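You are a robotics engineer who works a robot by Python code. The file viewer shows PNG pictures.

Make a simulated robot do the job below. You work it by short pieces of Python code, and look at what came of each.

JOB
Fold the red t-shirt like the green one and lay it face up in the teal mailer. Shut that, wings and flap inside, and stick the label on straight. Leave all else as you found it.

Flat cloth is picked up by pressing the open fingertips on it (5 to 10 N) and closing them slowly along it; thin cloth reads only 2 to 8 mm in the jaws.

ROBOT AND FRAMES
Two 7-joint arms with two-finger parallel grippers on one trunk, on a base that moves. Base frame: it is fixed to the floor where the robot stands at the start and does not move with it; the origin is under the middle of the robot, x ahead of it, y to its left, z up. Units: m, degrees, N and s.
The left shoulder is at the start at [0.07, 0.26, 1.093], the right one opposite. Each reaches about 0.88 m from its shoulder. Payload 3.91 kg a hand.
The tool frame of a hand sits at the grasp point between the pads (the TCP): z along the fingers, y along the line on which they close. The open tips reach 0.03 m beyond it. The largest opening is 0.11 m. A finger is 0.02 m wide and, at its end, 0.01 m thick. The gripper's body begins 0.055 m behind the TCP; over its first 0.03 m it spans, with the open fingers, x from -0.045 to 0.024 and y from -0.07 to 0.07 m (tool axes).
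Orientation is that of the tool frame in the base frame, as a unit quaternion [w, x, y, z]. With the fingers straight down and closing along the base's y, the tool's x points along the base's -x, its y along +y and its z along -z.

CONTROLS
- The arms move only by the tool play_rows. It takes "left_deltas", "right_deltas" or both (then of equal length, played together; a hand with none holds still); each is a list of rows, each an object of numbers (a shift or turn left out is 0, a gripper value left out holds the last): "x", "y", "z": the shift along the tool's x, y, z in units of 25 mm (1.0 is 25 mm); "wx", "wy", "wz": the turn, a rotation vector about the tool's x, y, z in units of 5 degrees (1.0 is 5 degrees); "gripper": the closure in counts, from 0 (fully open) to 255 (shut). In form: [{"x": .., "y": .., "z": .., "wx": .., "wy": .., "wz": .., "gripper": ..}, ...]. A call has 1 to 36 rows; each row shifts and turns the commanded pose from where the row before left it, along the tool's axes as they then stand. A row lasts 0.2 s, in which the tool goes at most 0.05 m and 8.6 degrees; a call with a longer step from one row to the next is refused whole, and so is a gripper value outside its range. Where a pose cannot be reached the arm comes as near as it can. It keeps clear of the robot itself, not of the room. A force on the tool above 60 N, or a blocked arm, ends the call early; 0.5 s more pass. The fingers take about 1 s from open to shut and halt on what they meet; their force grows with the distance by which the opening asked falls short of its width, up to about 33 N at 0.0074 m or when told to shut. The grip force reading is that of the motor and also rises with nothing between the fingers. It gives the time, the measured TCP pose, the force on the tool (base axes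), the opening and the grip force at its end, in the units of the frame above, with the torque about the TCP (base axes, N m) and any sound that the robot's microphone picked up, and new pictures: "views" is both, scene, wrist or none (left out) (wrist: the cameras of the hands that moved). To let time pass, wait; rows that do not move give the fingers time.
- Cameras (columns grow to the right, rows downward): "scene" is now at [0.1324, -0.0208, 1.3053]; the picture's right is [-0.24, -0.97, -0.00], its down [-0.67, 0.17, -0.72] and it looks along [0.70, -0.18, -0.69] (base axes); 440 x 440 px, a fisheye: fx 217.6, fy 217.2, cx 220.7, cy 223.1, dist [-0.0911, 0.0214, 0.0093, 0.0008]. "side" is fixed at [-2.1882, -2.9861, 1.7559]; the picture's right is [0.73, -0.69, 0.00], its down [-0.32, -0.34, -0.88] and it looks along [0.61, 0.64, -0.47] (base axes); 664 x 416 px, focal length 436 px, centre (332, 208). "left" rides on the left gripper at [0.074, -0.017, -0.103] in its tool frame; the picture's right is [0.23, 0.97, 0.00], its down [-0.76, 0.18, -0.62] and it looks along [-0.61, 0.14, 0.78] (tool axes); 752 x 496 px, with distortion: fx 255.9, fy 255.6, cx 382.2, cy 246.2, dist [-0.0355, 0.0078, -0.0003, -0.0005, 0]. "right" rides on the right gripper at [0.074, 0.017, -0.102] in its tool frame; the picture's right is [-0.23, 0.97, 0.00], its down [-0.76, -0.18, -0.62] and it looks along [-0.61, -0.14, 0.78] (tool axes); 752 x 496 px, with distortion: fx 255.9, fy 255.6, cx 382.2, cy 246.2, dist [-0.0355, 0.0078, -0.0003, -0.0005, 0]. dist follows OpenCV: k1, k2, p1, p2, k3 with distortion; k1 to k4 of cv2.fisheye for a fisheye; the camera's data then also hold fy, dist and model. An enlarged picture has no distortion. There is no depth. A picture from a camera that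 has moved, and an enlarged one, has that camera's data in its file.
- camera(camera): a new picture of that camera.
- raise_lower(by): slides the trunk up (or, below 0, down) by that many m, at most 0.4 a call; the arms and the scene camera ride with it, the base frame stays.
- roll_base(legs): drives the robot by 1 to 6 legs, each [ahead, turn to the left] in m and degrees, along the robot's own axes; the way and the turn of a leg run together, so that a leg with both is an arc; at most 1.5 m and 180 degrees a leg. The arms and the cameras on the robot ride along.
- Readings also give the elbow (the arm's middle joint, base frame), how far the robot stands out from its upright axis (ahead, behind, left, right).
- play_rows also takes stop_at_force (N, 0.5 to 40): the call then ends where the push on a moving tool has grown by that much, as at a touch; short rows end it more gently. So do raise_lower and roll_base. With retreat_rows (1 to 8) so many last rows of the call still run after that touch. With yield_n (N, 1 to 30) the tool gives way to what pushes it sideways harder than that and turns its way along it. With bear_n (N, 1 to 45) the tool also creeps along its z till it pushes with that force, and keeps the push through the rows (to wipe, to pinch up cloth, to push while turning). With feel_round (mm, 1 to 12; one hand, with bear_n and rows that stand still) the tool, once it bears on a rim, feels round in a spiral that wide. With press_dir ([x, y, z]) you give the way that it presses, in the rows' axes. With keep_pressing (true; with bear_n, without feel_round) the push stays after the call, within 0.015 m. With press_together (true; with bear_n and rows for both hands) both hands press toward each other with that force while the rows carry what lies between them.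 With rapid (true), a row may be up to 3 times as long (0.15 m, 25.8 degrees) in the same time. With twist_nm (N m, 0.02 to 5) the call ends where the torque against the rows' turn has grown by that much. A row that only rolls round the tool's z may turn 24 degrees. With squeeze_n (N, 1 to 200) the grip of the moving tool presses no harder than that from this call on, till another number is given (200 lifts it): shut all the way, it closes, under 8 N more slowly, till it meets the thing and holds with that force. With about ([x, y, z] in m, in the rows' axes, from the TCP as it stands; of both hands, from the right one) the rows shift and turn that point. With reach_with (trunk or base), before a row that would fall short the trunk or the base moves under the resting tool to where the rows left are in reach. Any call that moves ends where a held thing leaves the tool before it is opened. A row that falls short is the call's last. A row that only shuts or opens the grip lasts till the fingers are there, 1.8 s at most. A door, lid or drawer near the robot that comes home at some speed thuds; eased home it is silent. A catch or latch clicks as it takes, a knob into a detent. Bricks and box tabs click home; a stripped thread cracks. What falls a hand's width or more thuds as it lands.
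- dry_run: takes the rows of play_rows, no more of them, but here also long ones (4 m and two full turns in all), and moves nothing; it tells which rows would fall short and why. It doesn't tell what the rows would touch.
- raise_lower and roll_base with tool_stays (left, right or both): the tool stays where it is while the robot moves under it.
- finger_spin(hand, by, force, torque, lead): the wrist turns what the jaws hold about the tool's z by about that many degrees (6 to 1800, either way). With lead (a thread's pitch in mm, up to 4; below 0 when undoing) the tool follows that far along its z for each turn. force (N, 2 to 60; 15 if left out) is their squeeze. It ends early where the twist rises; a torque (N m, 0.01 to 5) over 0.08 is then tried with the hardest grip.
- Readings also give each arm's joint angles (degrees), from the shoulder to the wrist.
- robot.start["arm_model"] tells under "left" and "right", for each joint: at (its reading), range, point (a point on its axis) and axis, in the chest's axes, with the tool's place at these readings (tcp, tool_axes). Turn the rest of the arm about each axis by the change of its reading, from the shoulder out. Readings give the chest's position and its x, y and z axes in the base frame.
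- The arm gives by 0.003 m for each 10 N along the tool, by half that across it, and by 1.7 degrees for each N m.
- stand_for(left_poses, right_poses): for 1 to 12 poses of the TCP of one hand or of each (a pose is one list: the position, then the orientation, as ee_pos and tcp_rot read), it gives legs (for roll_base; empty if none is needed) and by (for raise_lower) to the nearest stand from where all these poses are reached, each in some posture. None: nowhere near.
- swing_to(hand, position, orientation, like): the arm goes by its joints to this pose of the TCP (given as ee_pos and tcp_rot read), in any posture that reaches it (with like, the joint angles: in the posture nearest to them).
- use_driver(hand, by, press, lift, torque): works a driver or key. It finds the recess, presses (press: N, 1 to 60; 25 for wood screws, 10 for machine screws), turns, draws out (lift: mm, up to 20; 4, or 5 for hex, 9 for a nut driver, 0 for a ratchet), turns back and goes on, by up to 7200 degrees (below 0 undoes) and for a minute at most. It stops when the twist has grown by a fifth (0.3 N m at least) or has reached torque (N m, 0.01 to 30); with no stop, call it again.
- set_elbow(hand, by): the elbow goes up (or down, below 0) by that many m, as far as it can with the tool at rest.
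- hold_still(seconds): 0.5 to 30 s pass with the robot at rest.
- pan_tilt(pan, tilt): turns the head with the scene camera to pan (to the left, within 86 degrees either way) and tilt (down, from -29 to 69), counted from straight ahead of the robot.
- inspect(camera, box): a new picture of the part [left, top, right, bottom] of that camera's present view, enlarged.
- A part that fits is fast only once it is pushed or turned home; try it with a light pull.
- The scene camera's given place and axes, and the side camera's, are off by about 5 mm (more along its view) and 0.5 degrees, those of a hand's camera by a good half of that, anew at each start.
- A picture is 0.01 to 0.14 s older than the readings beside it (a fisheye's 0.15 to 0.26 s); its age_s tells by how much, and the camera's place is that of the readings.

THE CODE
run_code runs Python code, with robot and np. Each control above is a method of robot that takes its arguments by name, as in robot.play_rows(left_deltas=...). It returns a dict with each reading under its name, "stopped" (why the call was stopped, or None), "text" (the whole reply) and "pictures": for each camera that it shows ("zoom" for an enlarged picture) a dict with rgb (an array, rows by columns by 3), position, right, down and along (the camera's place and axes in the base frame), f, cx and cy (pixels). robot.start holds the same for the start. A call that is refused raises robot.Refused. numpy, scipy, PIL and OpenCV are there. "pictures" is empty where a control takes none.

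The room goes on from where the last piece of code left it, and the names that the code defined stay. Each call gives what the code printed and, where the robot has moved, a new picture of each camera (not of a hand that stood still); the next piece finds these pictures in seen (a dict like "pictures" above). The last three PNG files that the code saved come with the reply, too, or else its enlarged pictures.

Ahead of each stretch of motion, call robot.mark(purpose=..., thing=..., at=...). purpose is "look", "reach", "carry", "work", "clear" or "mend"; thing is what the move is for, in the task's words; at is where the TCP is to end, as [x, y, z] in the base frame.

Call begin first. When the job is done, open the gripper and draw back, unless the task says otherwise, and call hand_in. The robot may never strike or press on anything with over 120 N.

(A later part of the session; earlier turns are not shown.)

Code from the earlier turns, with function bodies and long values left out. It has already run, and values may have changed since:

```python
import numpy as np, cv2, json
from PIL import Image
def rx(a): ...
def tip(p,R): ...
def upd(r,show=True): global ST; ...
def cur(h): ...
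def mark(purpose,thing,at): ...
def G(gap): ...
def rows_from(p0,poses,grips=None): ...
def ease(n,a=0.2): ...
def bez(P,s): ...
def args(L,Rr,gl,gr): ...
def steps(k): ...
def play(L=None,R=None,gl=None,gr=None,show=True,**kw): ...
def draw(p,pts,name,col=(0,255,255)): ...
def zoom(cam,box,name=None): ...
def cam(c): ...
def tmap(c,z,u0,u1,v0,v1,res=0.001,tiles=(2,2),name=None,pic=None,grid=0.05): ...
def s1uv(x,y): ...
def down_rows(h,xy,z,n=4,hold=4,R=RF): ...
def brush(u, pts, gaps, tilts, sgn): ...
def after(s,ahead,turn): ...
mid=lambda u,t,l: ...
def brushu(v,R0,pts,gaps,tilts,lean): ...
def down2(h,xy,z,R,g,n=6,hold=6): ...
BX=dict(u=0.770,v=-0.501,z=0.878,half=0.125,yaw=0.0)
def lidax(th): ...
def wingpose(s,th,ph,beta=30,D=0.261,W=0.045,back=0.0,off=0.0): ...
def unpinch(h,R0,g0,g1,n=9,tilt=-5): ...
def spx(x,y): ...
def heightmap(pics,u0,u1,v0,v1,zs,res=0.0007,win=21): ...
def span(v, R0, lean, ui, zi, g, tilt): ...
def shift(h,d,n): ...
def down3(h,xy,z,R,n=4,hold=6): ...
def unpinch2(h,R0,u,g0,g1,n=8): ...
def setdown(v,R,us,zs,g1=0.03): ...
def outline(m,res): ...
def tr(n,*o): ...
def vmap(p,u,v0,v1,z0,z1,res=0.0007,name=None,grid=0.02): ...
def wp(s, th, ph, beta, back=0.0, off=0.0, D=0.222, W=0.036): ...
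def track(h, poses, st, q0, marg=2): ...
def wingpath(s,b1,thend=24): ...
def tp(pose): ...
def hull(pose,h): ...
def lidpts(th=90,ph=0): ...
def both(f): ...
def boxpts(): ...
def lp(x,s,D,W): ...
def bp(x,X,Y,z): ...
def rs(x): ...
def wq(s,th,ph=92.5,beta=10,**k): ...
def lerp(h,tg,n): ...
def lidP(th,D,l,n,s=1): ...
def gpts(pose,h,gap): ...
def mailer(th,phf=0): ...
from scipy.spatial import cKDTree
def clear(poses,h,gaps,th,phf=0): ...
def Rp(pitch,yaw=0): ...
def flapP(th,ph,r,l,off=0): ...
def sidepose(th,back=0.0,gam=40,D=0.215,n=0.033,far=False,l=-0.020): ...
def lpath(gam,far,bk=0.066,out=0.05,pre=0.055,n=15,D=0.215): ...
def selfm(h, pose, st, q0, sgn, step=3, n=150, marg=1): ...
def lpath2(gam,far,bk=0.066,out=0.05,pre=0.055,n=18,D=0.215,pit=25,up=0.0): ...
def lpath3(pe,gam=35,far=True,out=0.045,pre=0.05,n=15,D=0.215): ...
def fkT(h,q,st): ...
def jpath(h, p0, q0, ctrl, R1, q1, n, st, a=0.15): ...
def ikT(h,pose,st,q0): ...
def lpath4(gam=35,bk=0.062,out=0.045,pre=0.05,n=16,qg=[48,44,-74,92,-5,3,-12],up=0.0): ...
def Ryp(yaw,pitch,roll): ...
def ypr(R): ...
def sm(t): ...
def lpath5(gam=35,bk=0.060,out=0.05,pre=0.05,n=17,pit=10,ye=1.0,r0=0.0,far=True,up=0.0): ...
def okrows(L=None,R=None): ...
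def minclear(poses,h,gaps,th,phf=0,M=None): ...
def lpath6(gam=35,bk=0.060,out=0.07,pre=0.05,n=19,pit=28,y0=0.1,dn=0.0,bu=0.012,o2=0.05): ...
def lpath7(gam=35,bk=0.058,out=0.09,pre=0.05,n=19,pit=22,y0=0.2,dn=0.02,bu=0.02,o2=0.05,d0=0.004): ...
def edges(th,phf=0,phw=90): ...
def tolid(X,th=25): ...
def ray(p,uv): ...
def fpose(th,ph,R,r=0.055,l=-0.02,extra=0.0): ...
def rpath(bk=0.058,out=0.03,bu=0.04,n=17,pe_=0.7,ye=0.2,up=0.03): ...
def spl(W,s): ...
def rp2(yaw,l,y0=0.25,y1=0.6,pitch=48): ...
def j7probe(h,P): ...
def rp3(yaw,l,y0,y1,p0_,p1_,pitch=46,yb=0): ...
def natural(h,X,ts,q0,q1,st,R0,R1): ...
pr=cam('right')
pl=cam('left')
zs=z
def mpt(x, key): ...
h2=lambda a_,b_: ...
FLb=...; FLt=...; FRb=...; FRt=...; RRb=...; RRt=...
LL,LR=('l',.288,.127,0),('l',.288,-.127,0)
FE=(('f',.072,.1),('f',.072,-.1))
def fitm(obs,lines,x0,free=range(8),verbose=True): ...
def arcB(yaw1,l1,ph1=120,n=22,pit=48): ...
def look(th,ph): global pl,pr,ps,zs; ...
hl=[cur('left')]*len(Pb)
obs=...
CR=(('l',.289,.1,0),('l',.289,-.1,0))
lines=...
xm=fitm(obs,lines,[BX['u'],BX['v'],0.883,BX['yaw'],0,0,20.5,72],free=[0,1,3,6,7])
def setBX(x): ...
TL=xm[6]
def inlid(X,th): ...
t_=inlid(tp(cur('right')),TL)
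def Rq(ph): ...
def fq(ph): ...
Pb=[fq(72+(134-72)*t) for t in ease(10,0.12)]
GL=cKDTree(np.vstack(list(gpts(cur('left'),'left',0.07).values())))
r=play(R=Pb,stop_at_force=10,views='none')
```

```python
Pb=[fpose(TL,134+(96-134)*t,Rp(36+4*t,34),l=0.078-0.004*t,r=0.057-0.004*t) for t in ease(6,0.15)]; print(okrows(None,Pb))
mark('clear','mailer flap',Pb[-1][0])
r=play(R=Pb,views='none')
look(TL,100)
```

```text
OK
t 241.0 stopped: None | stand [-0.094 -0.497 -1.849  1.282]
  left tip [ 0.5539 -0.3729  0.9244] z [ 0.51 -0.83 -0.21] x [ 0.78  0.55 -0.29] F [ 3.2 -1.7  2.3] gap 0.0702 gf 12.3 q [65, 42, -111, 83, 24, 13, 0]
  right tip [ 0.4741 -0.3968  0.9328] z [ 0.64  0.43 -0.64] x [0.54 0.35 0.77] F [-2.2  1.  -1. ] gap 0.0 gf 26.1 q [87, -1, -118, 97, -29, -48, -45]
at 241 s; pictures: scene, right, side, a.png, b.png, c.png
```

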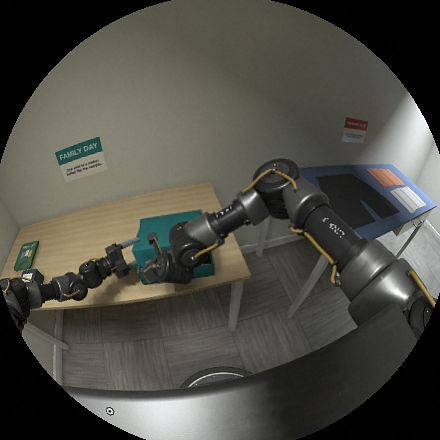

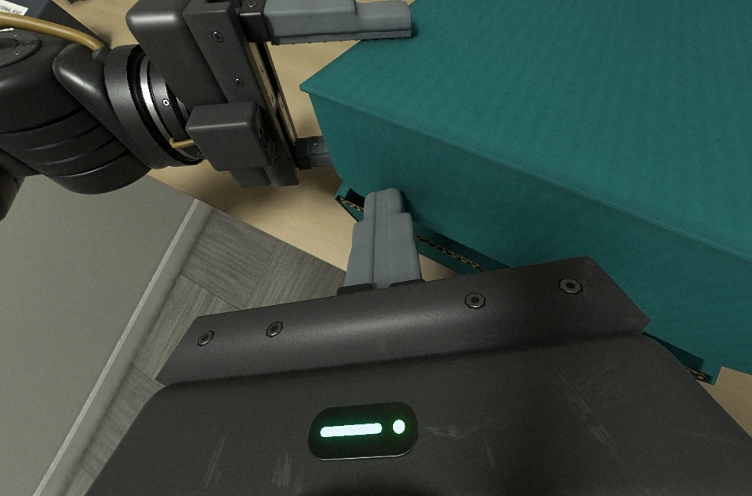

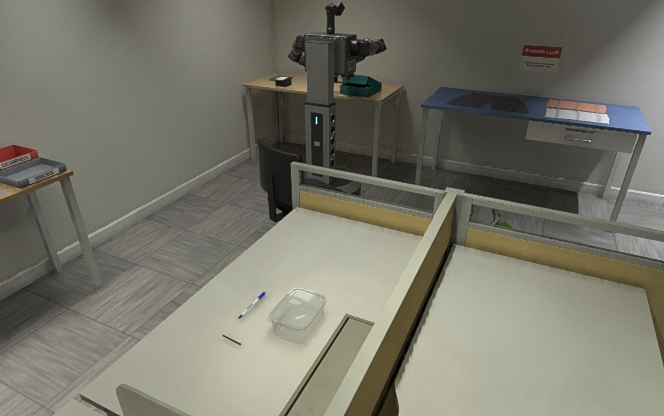

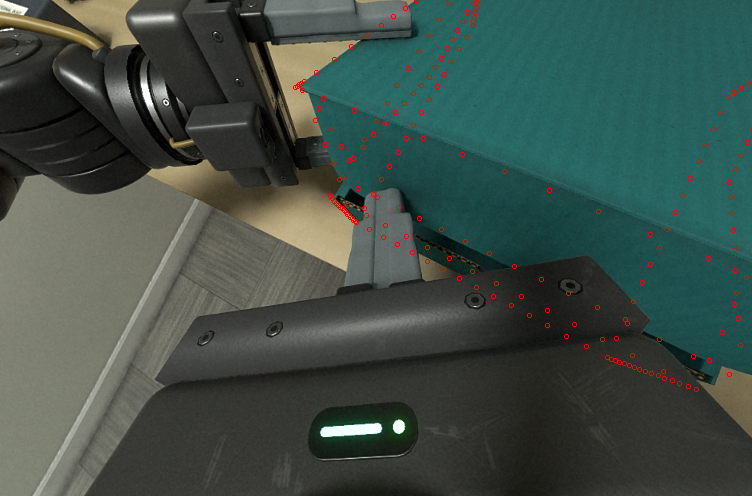

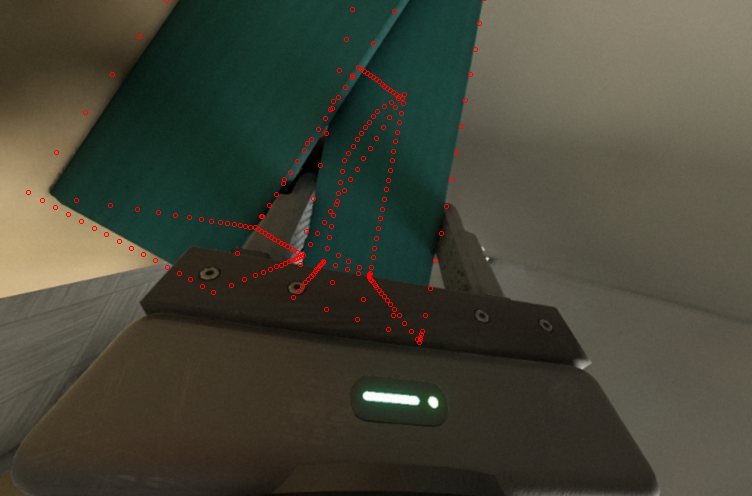

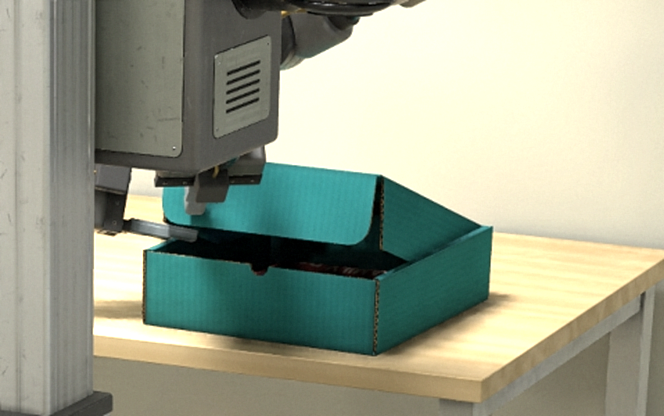

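```python
obs=[(pr,(299,88),LL),(pl,(50,190),FLb)]+[(zs,a_,k) for a_,k in(((145,251),FLt),((144,323),FLb),((377,281),FRt),((376,354),FRb),((493,226),RRt),((489,298),RRb),((383,176),LR))]
lines=[(pr,(420,226))+FE,(pr,(490,260))+FE,(pr,(700,360))+FE,(pr,(450,147))+CR,(pr,(740,262))+CR,(pl,(165,12),FLb,('b',0,.139,.8)),(pl,(481,20),LL,('l',0,.127,0)),(pr,(420,3),LL,('l',0,.127,0))]
xm=fitm(obs,lines,[BX['u'],BX['v'],0.883,BX['yaw'],0,0,20,92],free=[0,1,3,6,7]); setBX(xm); TL=xm[6]
pL=cur('left'); RL_=pL[1]; d_,nin_,e_=lidax(TL); sg=-np.sign(RL_[:,1]@nin_)   # +y*sg is the upper finger
piv=tp(pL)+sg*RL_[:,1]*0.0702/2; print('pivot in lid',inlid(piv,TL).round(4),sg)
def swing(al,g,pv=None,th=None):
    R=RL_@rx(al); 
    if R[:,2]@nin_<RL_[:,2]@nin_-1e-9: R=RL_@rx(-al)
    return tip((piv if pv is None else pv)-sg*R[:,1]*g/2,R)
als=48*ease(9,0.15); gg=np.interp(als,[0,8,48],[0.0702,0.076,0.076])
Ls=[swing(a_,g_) for a_,g_ in zip(als,gg)]; print(okrows(Ls),steps(args(Ls,None,None,None)))
GR=cKDTree(np.vstack(list(gpts(cur('right'),'right',0).values()))); print([round(GR.query(np.vstack(list(gpts(p,'left',0.076).values())))[0].min(),3) for p in Ls])
for p,g_ in zip(Ls,gg):
    lo=tp(p)-sg*p[1][:,1]*g_/2; print([ (inlid(lo+p[1][:,0]*k,TL)-[0,BX['half'],0]).round(3) for k in(-.01,.01)],'z low %.3f'%(lo-sg*p[1][:,1]*0.01)[2])
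t_=inlid(tp(cur('right')),TL); print(t_.round(4),tp(fpose(TL,xm[7],cur('right')[1],l=t_[1],r=0.053)).round(4),tp(cur('right')).round(4))
```

```text
fit [ 0.7602 -0.4959  0.883  -4.0458  0.      0.     20.0339 95.7802] rms 0.8 max 1.8
pivot in lid [ 0.2152  0.1085 -0.0005] 1.0
OK {'left_deltas': (np.float64(0.005), np.float64(6.0), 9)}
[np.float64(0.059), np.float64(0.063), np.float64(0.068), np.float64(0.067), np.float64(0.066), np.float64(0.066), np.float64(0.066), np.float64(0.067), np.float64(0.068)]
[array([ 0.226, -0.022,  0.072]), array([ 0.211, -0.01 ,  0.072])] z low 0.881
[array([ 0.231, -0.016,  0.074]), array([ 0.216, -0.004,  0.075])] z low 0.881
[array([ 0.236, -0.009,  0.073]), array([0.22 , 0.003, 0.073])] z low 0.884
[array([ 0.241, -0.003,  0.07 ]), array([0.225, 0.009, 0.071])] z low 0.889
[array([0.245, 0.002, 0.067]), array([0.229, 0.014, 0.067])] z low 0.894
[array([0.249, 0.008, 0.063]), array([0.233, 0.02 , 0.063])] z low 0.899
[array([0.253, 0.013, 0.058]), array([0.237, 0.025, 0.059])] z low 0.906
[array([0.256, 0.018, 0.053]), array([0.241, 0.03 , 0.054])] z low 0.913
[array([0.258, 0.02 , 0.05 ]), array([0.242, 0.032, 0.051])] z low 0.917
[0.2917 0.0787 0.0534] [ 0.4723 -0.3967  0.9331] [ 0.4741 -0.3968  0.9328]
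at 241 s; pictures: scene, side
```

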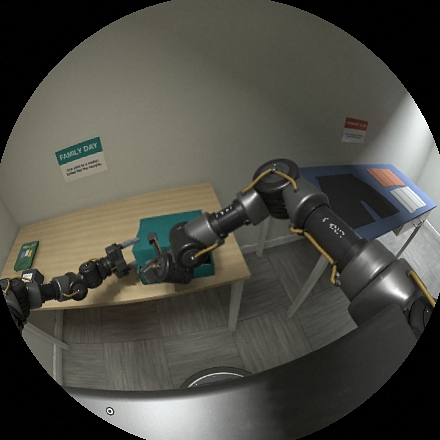

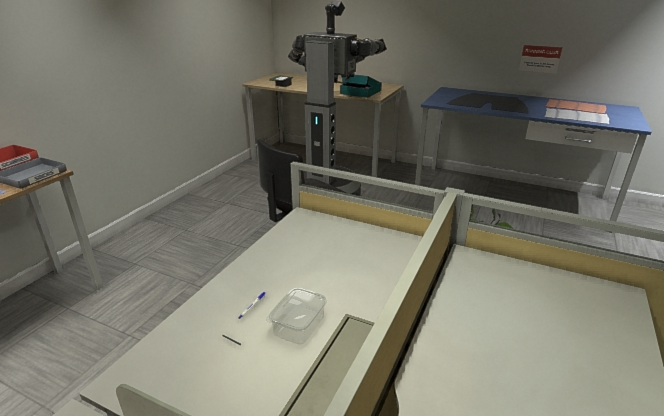

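```python
als=48*ease(9,0.15); gg=np.interp(als,[0,6,24,48],[0.072,0.0735,0.080,0.080])
Ls=[swing(a_,g_,piv+nin_*0.002*a_/48-e_*0.002*a_/48) for a_,g_ in zip(als,gg)]; print(okrows(Ls),gg.round(4))
mark('work','mailer lid',Ls[-1][0])
r=play(L=Ls,gl=[G(x) for x in gg],views='none')
look(TL,96)
```

```text
OK [0.0728 0.0746 0.0768 0.0789 0.08   0.08   0.08   0.08   0.08  ]
t 243.4 stopped: None | stand [-0.094 -0.497 -1.849  1.28 ]
  left tip [ 0.5396 -0.3491  0.936 ] z [ 0.08 -0.55 -0.83] x [ 0.78  0.56 -0.29] F [ 1.6 -0.9  1.1] gap 0.0801 gf 1.2 q [96, 31, -125, 81, -27, 24, 12]
  right tip [ 0.4742 -0.3966  0.9337] z [ 0.64  0.43 -0.64] x [0.53 0.35 0.77] F [-2.3  0.6 -0.8] gap 0.0 gf 25.7 q [87, 0, -118, 98, -30, -48, -45]
at 244 s; pictures: scene, left, side, a.png, b.png, c.png
```

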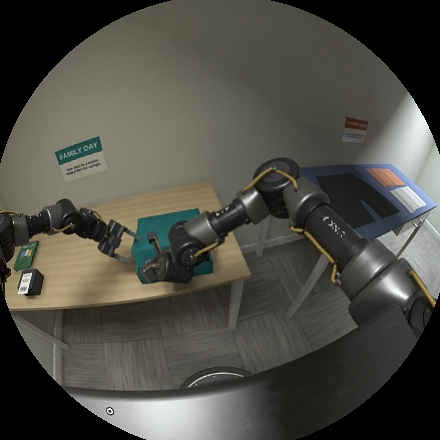

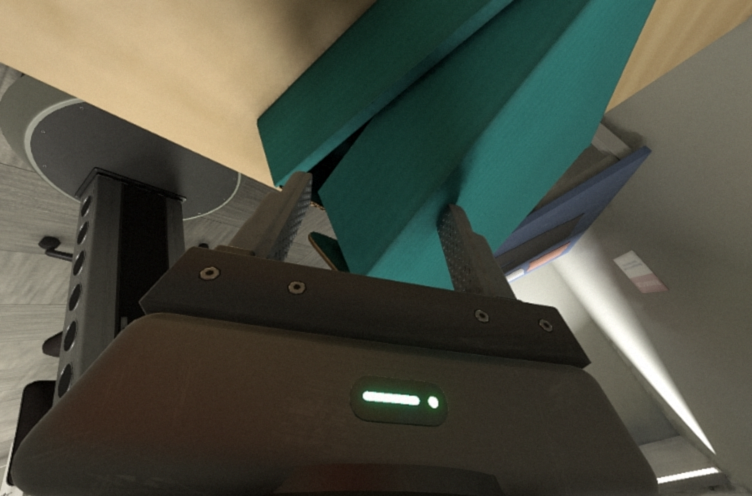

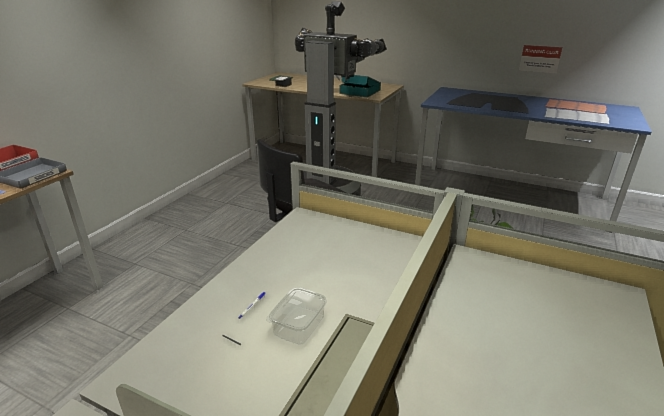

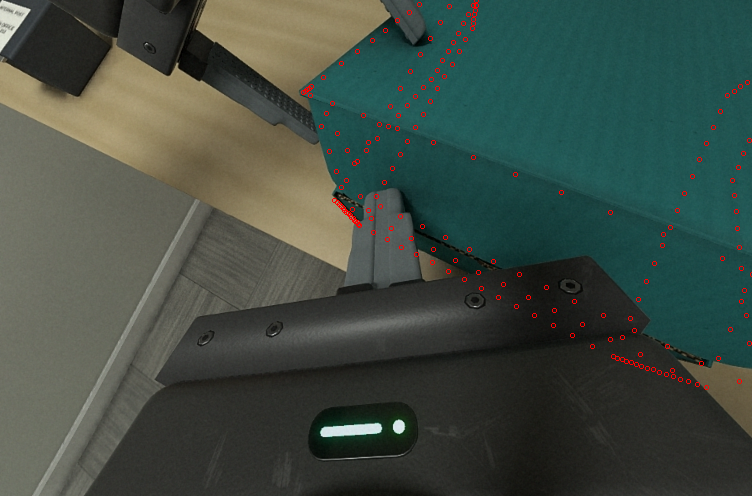

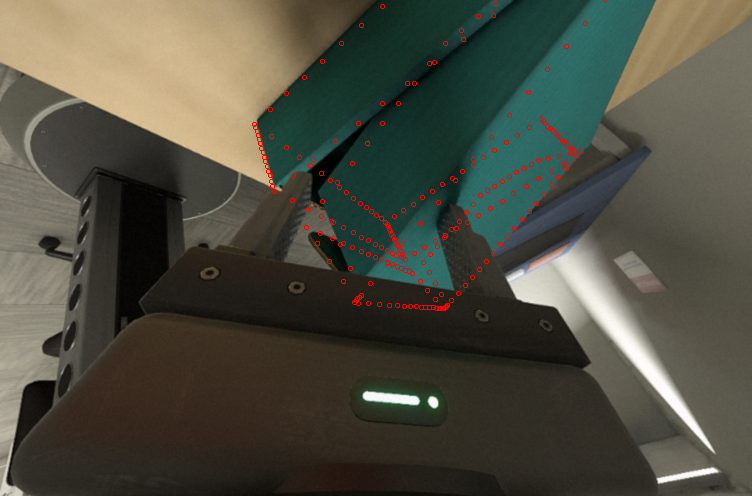

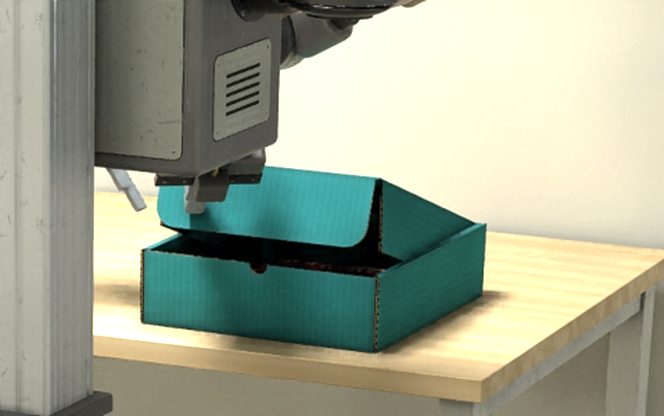

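```python
obs=[(pr,(299,93),LL),(pl,(257,121),FLb),(pl,(277,186),FLt)]+[(zs,a_,k) for a_,k in(((142,250),FLt),((141,322),FLb),((378,279),FRt),((376,351),FRb),((486,223),RRt),((482,294),RRb),((382,179),LR))]
RE=(LR,('l',0,-.127,0))
lines=[(pr,(420,232))+FE,(pr,(480,262))+FE,(pr,(700,357))+FE,(pr,(450,146))+CR,(pr,(740,250))+CR,(pl,(372,5),FLb,('b',0,.139,.8)),(pl,(608,112))+RE,(pl,(500,250))+RE,(pr,(385,20),LL,('l',0,.127,0))]
xm=fitm(obs,lines,[BX['u'],BX['v'],0.883,BX['yaw'],0,0,20,92],free=[0,1,3,6,7]); xm2=fitm(obs,lines,xm); setBX(xm); TL=xm[6]
pL=cur('left'); piv=tp(pL)+sg*pL[1][:,1]*0.080/2; print('pivot',inlid(piv,TL).round(4))
t_=inlid(tp(cur('right')),TL); print(t_.round(4),tp(fpose(TL,xm[7],cur('right')[1],l=t_[1],r=0.052)).round(4),tp(cur('right')).round(4))
draw(pr,edges(TL,xm[7]),'a.png',(255,0,0)); draw(pl,edges(TL,xm[7]),'b.png',(255,0,0))
```

```text
fit [ 0.7645 -0.4854  0.883  -2.3316  0.      0.     19.9843 90.9151] rms 1.6 max 7.0
fit [ 0.7644 -0.4856  0.8814 -2.1819 -0.1086  0.3659 20.3836 90.8933] rms 1.5 max 4.6
pivot [0.2167 0.1031 0.0023]
[0.2934 0.0769 0.0527] [ 0.4708 -0.3964  0.9356] [ 0.4742 -0.3966  0.9337]
at 244 s; pictures: a.png, b.png
```

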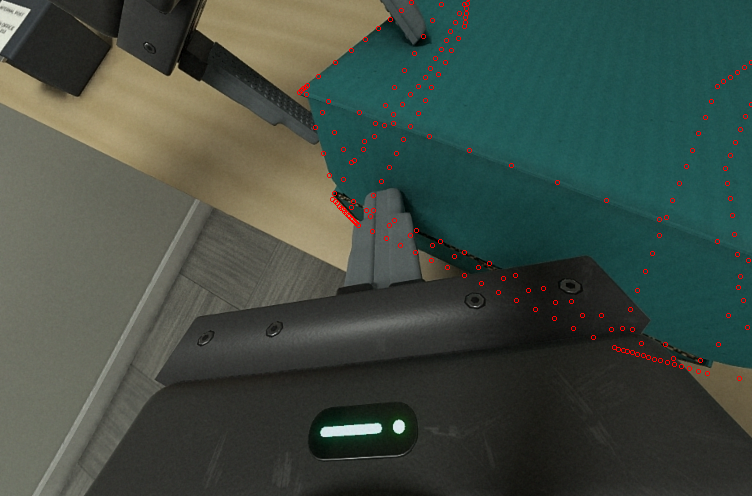

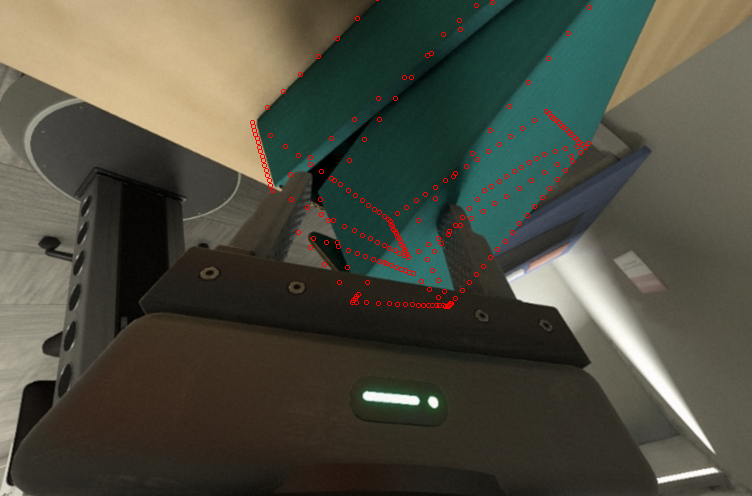

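```python
pv0=inlid(piv,TL); RL0=cur('left')[1]; TL0=TL; RR0=cur('right')[1]
def lidX(th,c):
    d,nin,e=lidax(th); return np.array([BX['u'],BX['v'],BX['z']])+d*c[0]+e*c[1]+nin*c[2]
def lpress(th,al=0,g=0.080,c=None):
    d,nin,e=lidax(th); R=RL0@rx(al)
    if R[:,2]@nin<RL0[:,2]@nin-1e-9: R=RL0@rx(-al)
    return tip(lidX(th,pv0 if c is None else c)-sg*R[:,1]*g/2,R)
ts=ease(8,0.15); TH1=15.8
Ls=[lpress(TL0+(TH1-TL0)*t,8*t) for t in ts]
Rs=[fpose(TL0+(TH1-TL0)*t,91+15*t,RR0,l=0.077,r=0.0525-0.007*t,extra=-0.003) for t in ts]
print(okrows(Ls,Rs),tp(Rs[0]).round(4),tp(Rs[-1]).round(4)); clear(Rs[-1:],'right',[0],TH1,106); clear(Ls[-1:],'left',[0.08],TH1,106)
lo=tp(Ls[-1])-sg*Ls[-1][1][:,1]*0.04; print([(inlid(lo+Ls[-1][1][:,0]*k,TH1)-[0,BX['half'],0]).round(3) for k in(-.01,.01)])
GR=cKDTree(np.vstack(list(gpts(Rs[-1],'right',0).values()))); print(GR.query(np.vstack(list(gpts(Ls[-1],'left',0.08).values())))[0].min())
mark('work','mailer lid',Ls[-1][0])
r=play(L=Ls,R=Rs,stop_at_force=12,views='none')
look(TH1,106)
```

```text
OK [ 0.4742 -0.3965  0.9325] [ 0.481  -0.3968  0.9162]
0 [ 0.481 -0.397  0.916] 0 [(1, 'fing', 'flap'), (22, 'fing', 'lid'), (22, 'rail', 'flap')] zmin 0.908
0 [ 0.535 -0.346  0.926] 0.08 [(1, 'fing', 'lid'), (15, 'fing', 'wing'), (29, 'fing', 'flap')] zmin 0.905
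[array([0.267, 0.024, 0.043]), array([0.251, 0.036, 0.044])]
0.06530819657674894
t 245.7 stopped: None | stand [-0.094 -0.497 -1.849  1.281]
  left tip [ 0.5363 -0.3467  0.9279] z [ 0.01 -0.46 -0.89] x [ 0.78  0.55 -0.28] F [ 2.8 -0.6  4.7] gap 0.0804 gf 2.4 q [96, 27, -125, 76, -35, 27, 10]
  right tip [ 0.4792 -0.397   0.915 ] z [ 0.63  0.43 -0.64] x [0.53 0.36 0.77] F [-4.  -0.1 -2.4] gap 0.0 gf 25.9 q [85, -1, -120, 95, -26, -47, -48]
at 246 s; pictures: scene, right, left, side, a.png, b.png, c.png
```

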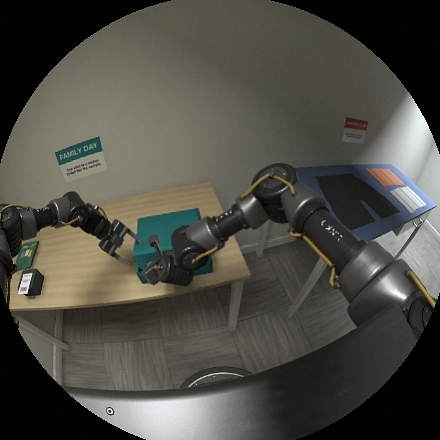

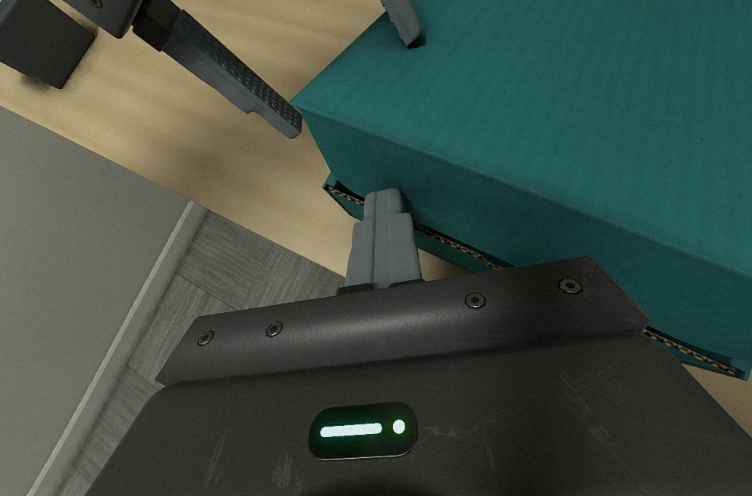

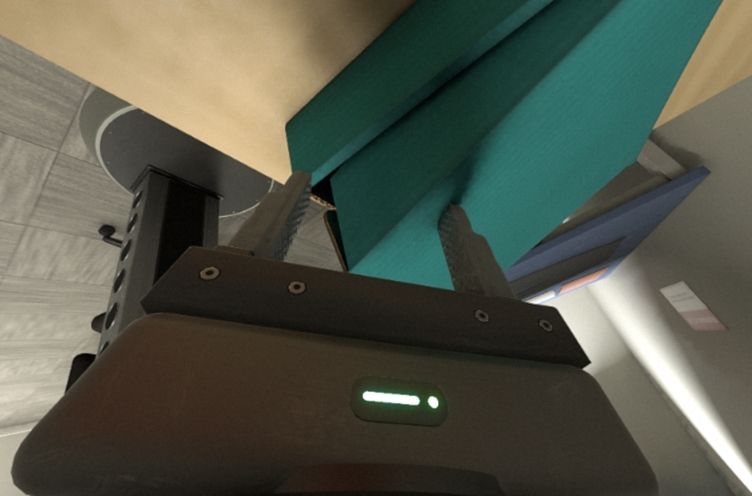

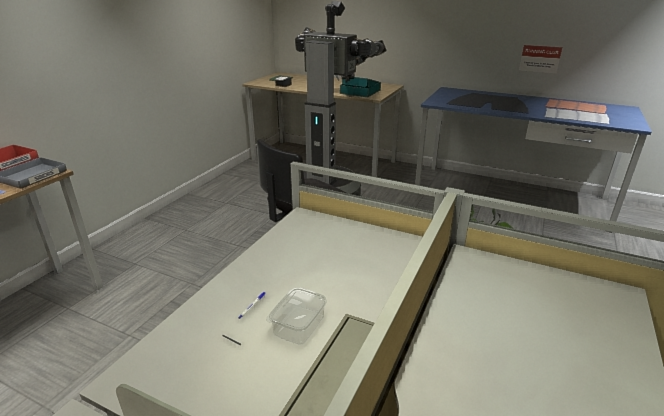

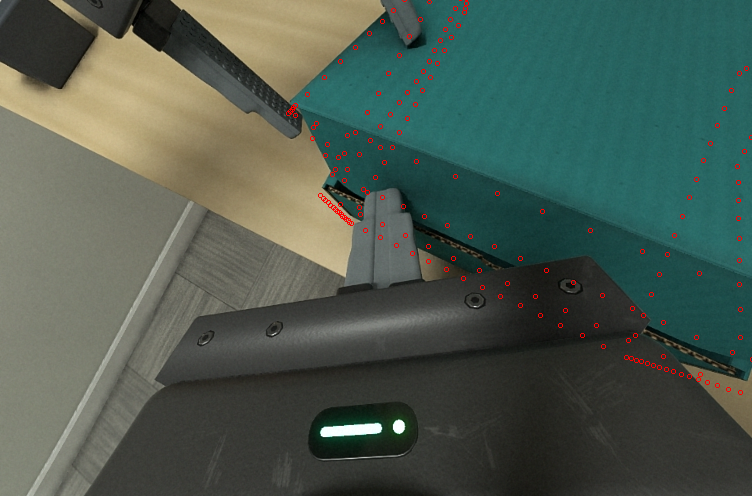

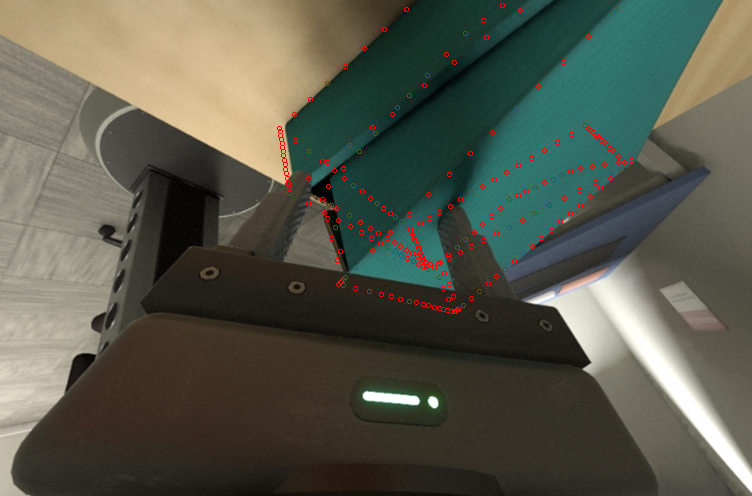

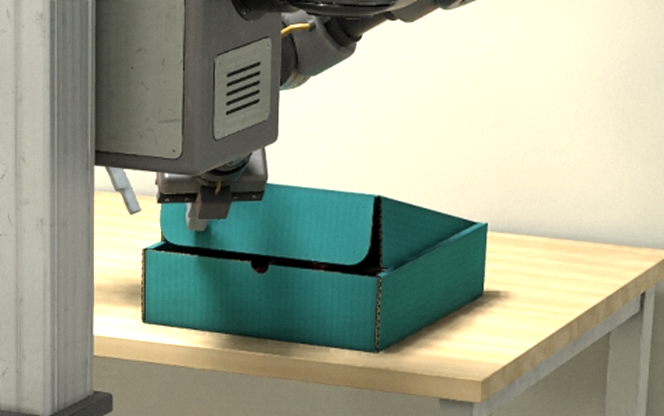

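```python
z1=zoom('left',[275,165,385,285]); z2=zoom('right',[290,90,520,290]); z3=zoom('right',[600,240,752,400])
for z_,n_ in((z1,'a'),(z2,'b'),(z3,'c')): Image.fromarray(np.clip(z_['rgb']*1.9,0,255).astype(np.uint8)).save(n_+'.png')
```

```text
at 246 s; pictures: a.png, b.png, c.png
```

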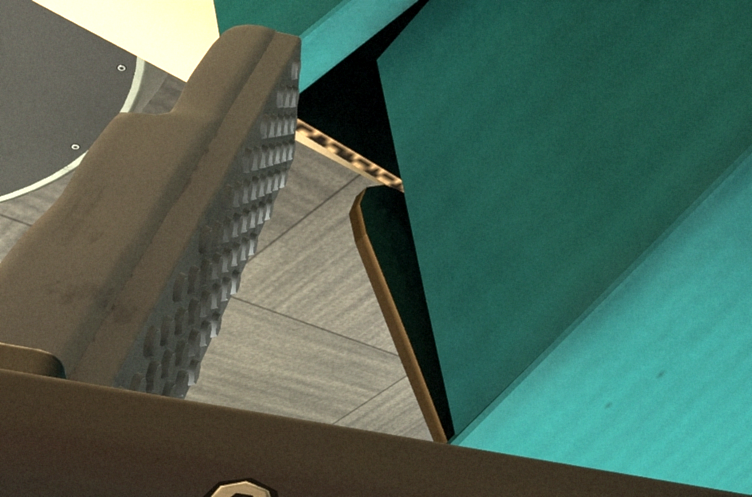

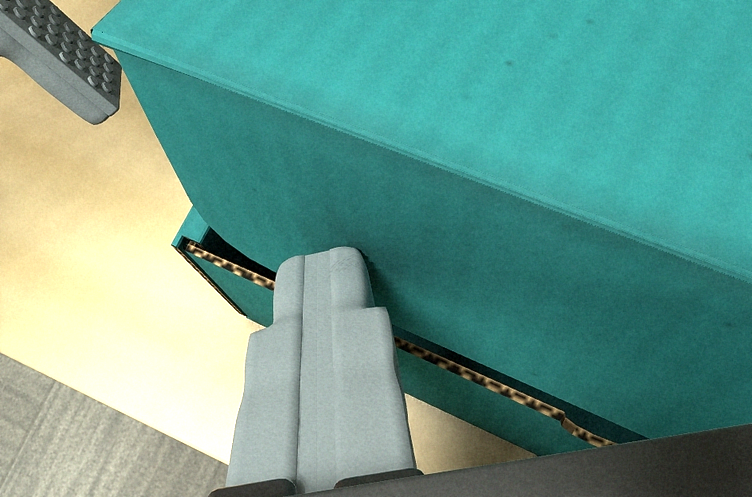

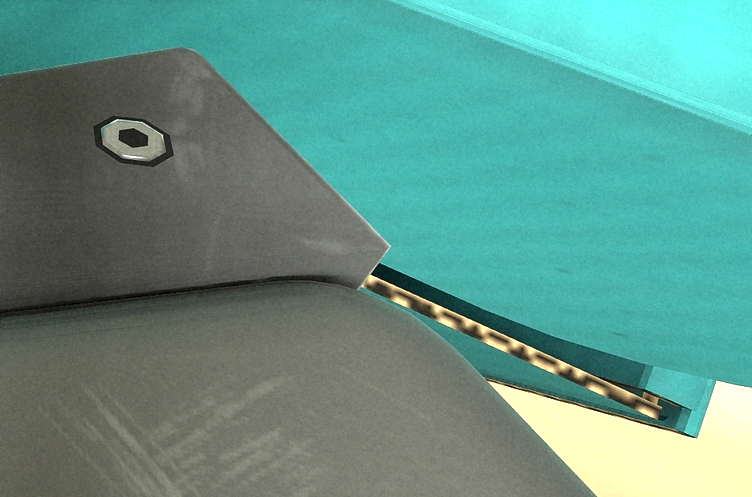

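```python
FW=(('b',-.2896,.1,.881),('b',-.2896,-.1,.881))
obs=[(z2,(91,37),LL),(z2,(171,245),FLt),(z3,(697,436),FRt),(pl,(285,124),FLb)]+[(zs,a_,k) for a_,k in(((144,250),FLt),((143,322),FLb),((379,278),FRt),((378,351),FRb),((487,223),RRt),((483,293),RRb),((380,197),LR))]
lines=[(z2,(400,330))+FE,(z2,(640,436))+FE,(z3,(400,274))+FE,(z2,(420,346))+FW,(z3,(400,293))+FW,(z2,(400,150))+CR,(z2,(740,272))+CR,(pl,(412,3),FLb,('b',0,.139,.8)),(pl,(655,125))+RE,(pl,(520,256))+RE]
xm=fitm(obs,lines,[BX['u'],BX['v'],0.883,BX['yaw'],0,0,16,100],free=[0,1,3,6,7]); setBX(xm); TL=xm[6]
pL=cur('left'); piv=tp(pL)+sg*pL[1][:,1]*0.080/2; pv0=inlid(piv,TL); RL0=pL[1]; print('pivot',pv0.round(4))
t_=inlid(tp(cur('right')),TL); print(t_.round(4),tp(fpose(TL,xm[7],cur('right')[1],l=t_[1],r=0.0465)).round(4),tp(cur('right')).round(4))
print('flap tip from hinge',BX['u']-flapP(TL,xm[7],0.072,0)[0],flapP(TL,xm[7],0.072,0)[2])
```

```text
fit [ 0.7686 -0.4824  0.883  -2.031   0.      0.     15.9574 97.6639] rms 2.4 max 13.9
pivot [0.2194 0.1006 0.0009]
[0.2898 0.0751 0.0496] [ 0.4762 -0.3969  0.918 ] [ 0.4792 -0.397   0.915 ]
flap tip from hinge 0.28806823041366747 0.8912054832604785
at 246 s; pictures: none, as the robot has not moved
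```

```python
TL0=TL; RR0=cur('right')[1]
ths=[15.8,15.5,15.2,14.8,14.2,13.4,12.6,12.0,11.8]; phs=[100,104,108,110,110,110,109,108,108]; rs=np.linspace(0.049,0.043,9); dD=np.interp(np.arange(9),[0,3,8],[0.0007,0.003,0.004])
Ls=[lpress(t,0,c=pv0+[k,0,0.0015]) for t,k in zip(ths,dD)]
Rs=[fpose(t,p,RR0,l=0.075,r=r_,extra=-0.0045) for t,p,r_ in zip(ths,phs,rs)]
print(okrows(Ls,Rs),[tp(x).round(4) for x in Rs[::4]],tp(Ls[0]).round(4),tp(cur('left')).round(4)); clear(Rs[-1:],'right',[0],11.8,108)
mark('work','mailer flap',Rs[-1][0])
r=play(L=Ls,R=Rs,stop_at_force=10,views='none')
look(11.8,106)
```

```text
OK [array([ 0.4818, -0.3972,  0.9136]), array([ 0.4879, -0.3974,  0.9073]), array([ 0.4851, -0.3973,  0.8985])] [ 0.535  -0.3467  0.926 ] [ 0.5363 -0.3467  0.9279]
0 [ 0.485 -0.397  0.898] 0 [(1, 'fing', 'flap'), (10, 'fing', 'wall'), (16, 'fing', 'lid')] zmin 0.891
t 247.8 stopped: None | stand [-0.094 -0.497 -1.849  1.281]
  left tip [ 0.5293 -0.3464  0.9133] z [ 0.01 -0.46 -0.89] x [ 0.78  0.55 -0.28] F [ 3.  -0.4  7.4] gap 0.0807 gf 2.4 q [94, 28, -124, 77, -34, 25, 10]
  right tip [ 0.4859 -0.3977  0.8971] z [ 0.63  0.43 -0.64] x [0.54 0.36 0.76] F [-2.6 -0.2 -4.6] gap 0.0 gf 25.5 q [84, -1, -122, 92, -22, -46, -51]
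at 248 s; pictures: scene, right, left, side, a.png, b.png, c.png
```

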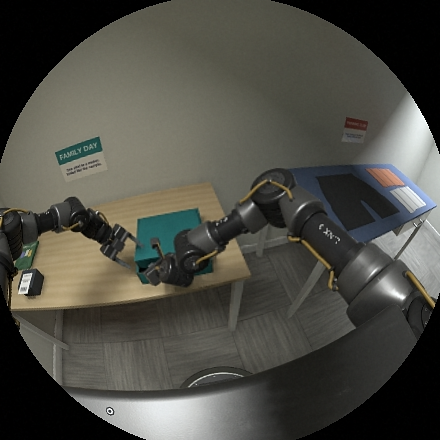

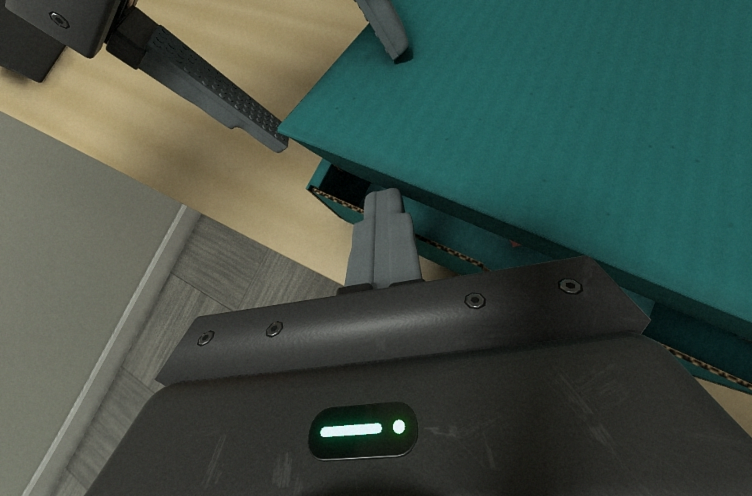

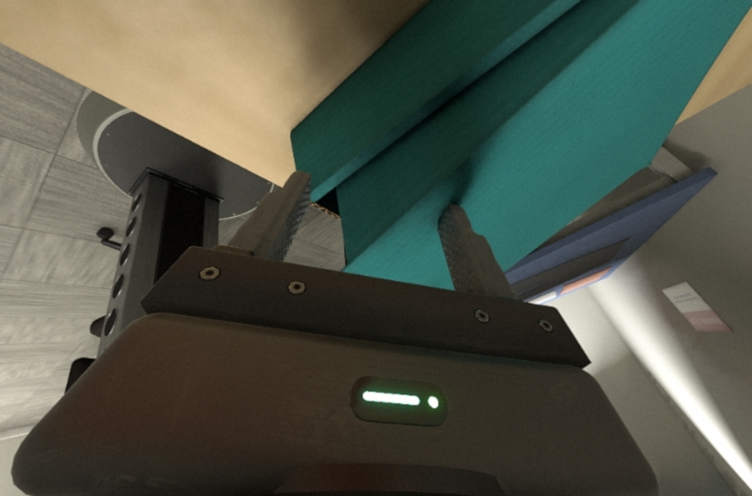

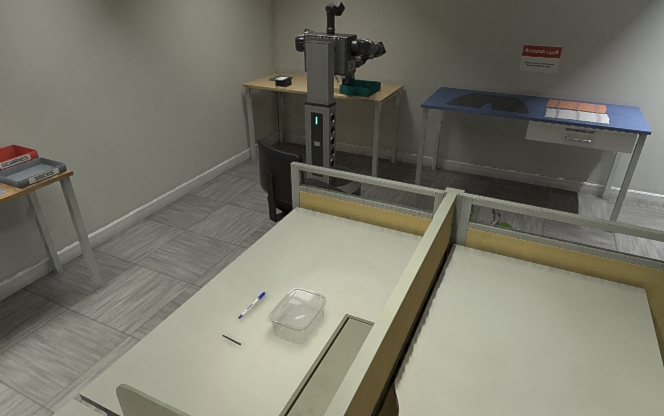

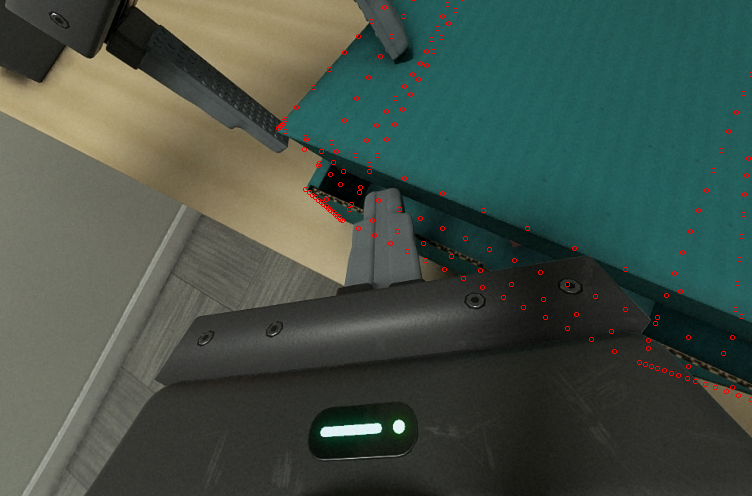

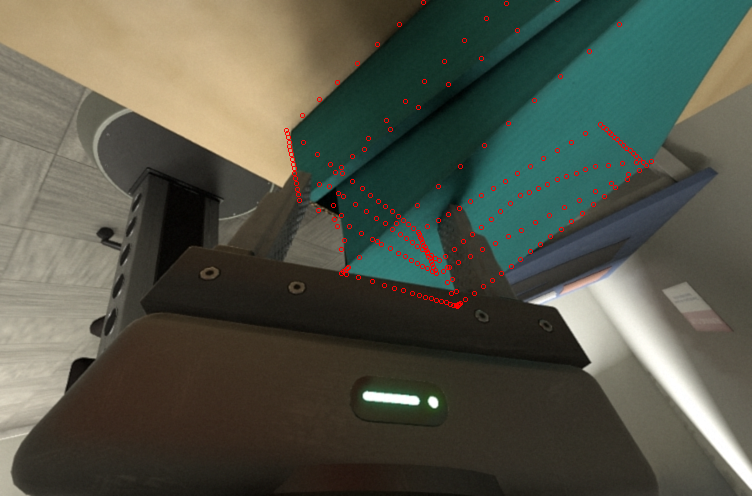

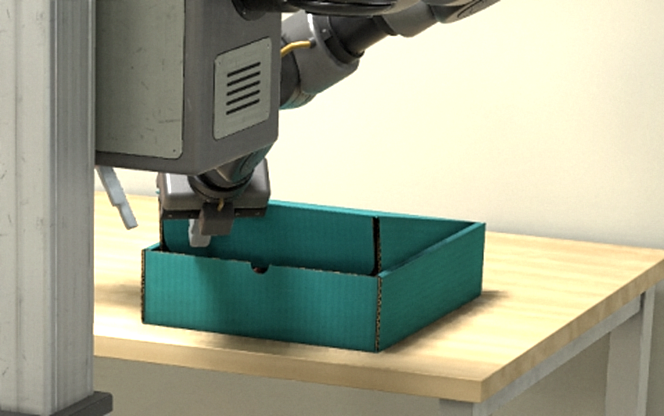

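```python
pv1=pv0+[0.004,0,0.0015]; n=12
ths=11.8+(-0.3-11.8)*np.interp(np.arange(1,n+1),[0,3,9,12],[0,0.13,0.85,1.0])
Ls=[lpress(t,0,c=pv1) for t in ths]
t0=tp(cur('right')); X=bez([t0,t0+[-0.03,-0.005,0.002],t0+[-0.04,-0.015,0.03]],ease(n,0.15)); Rs=[tip(x,cur('right')[1]) for x in X]
print(okrows(Ls,Rs),ths.round(1))
GR=cKDTree(np.vstack(list(gpts(Rs[-1],'right',0).values()))); print(GR.query(np.vstack(list(gpts(Ls[-1],'left',0.08).values())))[0].min())
mark('work','mailer lid',Ls[-1][0])
r=play(L=Ls,R=Rs,stop_at_force=12,views='none')
look(0,90)
```

```text
OK [11.3 10.8 10.2  8.8  7.3  5.9  4.4  3.   1.5  0.9  0.3 -0.3]
0.08175831740222952
t 251.1 stopped: None | stand [-0.095 -0.497 -1.843  1.282]
  left tip [ 0.5215 -0.3455  0.8654] z [ 0.01 -0.46 -0.89] x [ 0.79  0.55 -0.28] F [0.1 0.7 9.5] gap 0.0804 gf 1.7 q [89, 26, -125, 74, -32, 24, 7]
  right tip [ 0.447  -0.4125  0.9292] z [ 0.64  0.43 -0.64] x [0.53 0.35 0.77] F [ 0.2  0.6 -0.2] gap 0.0 gf 25.5 q [86, 1, -118, 104, -30, -53, -43]
at 251 s; pictures: scene, right, left, side, a.png, b.png, c.png
```

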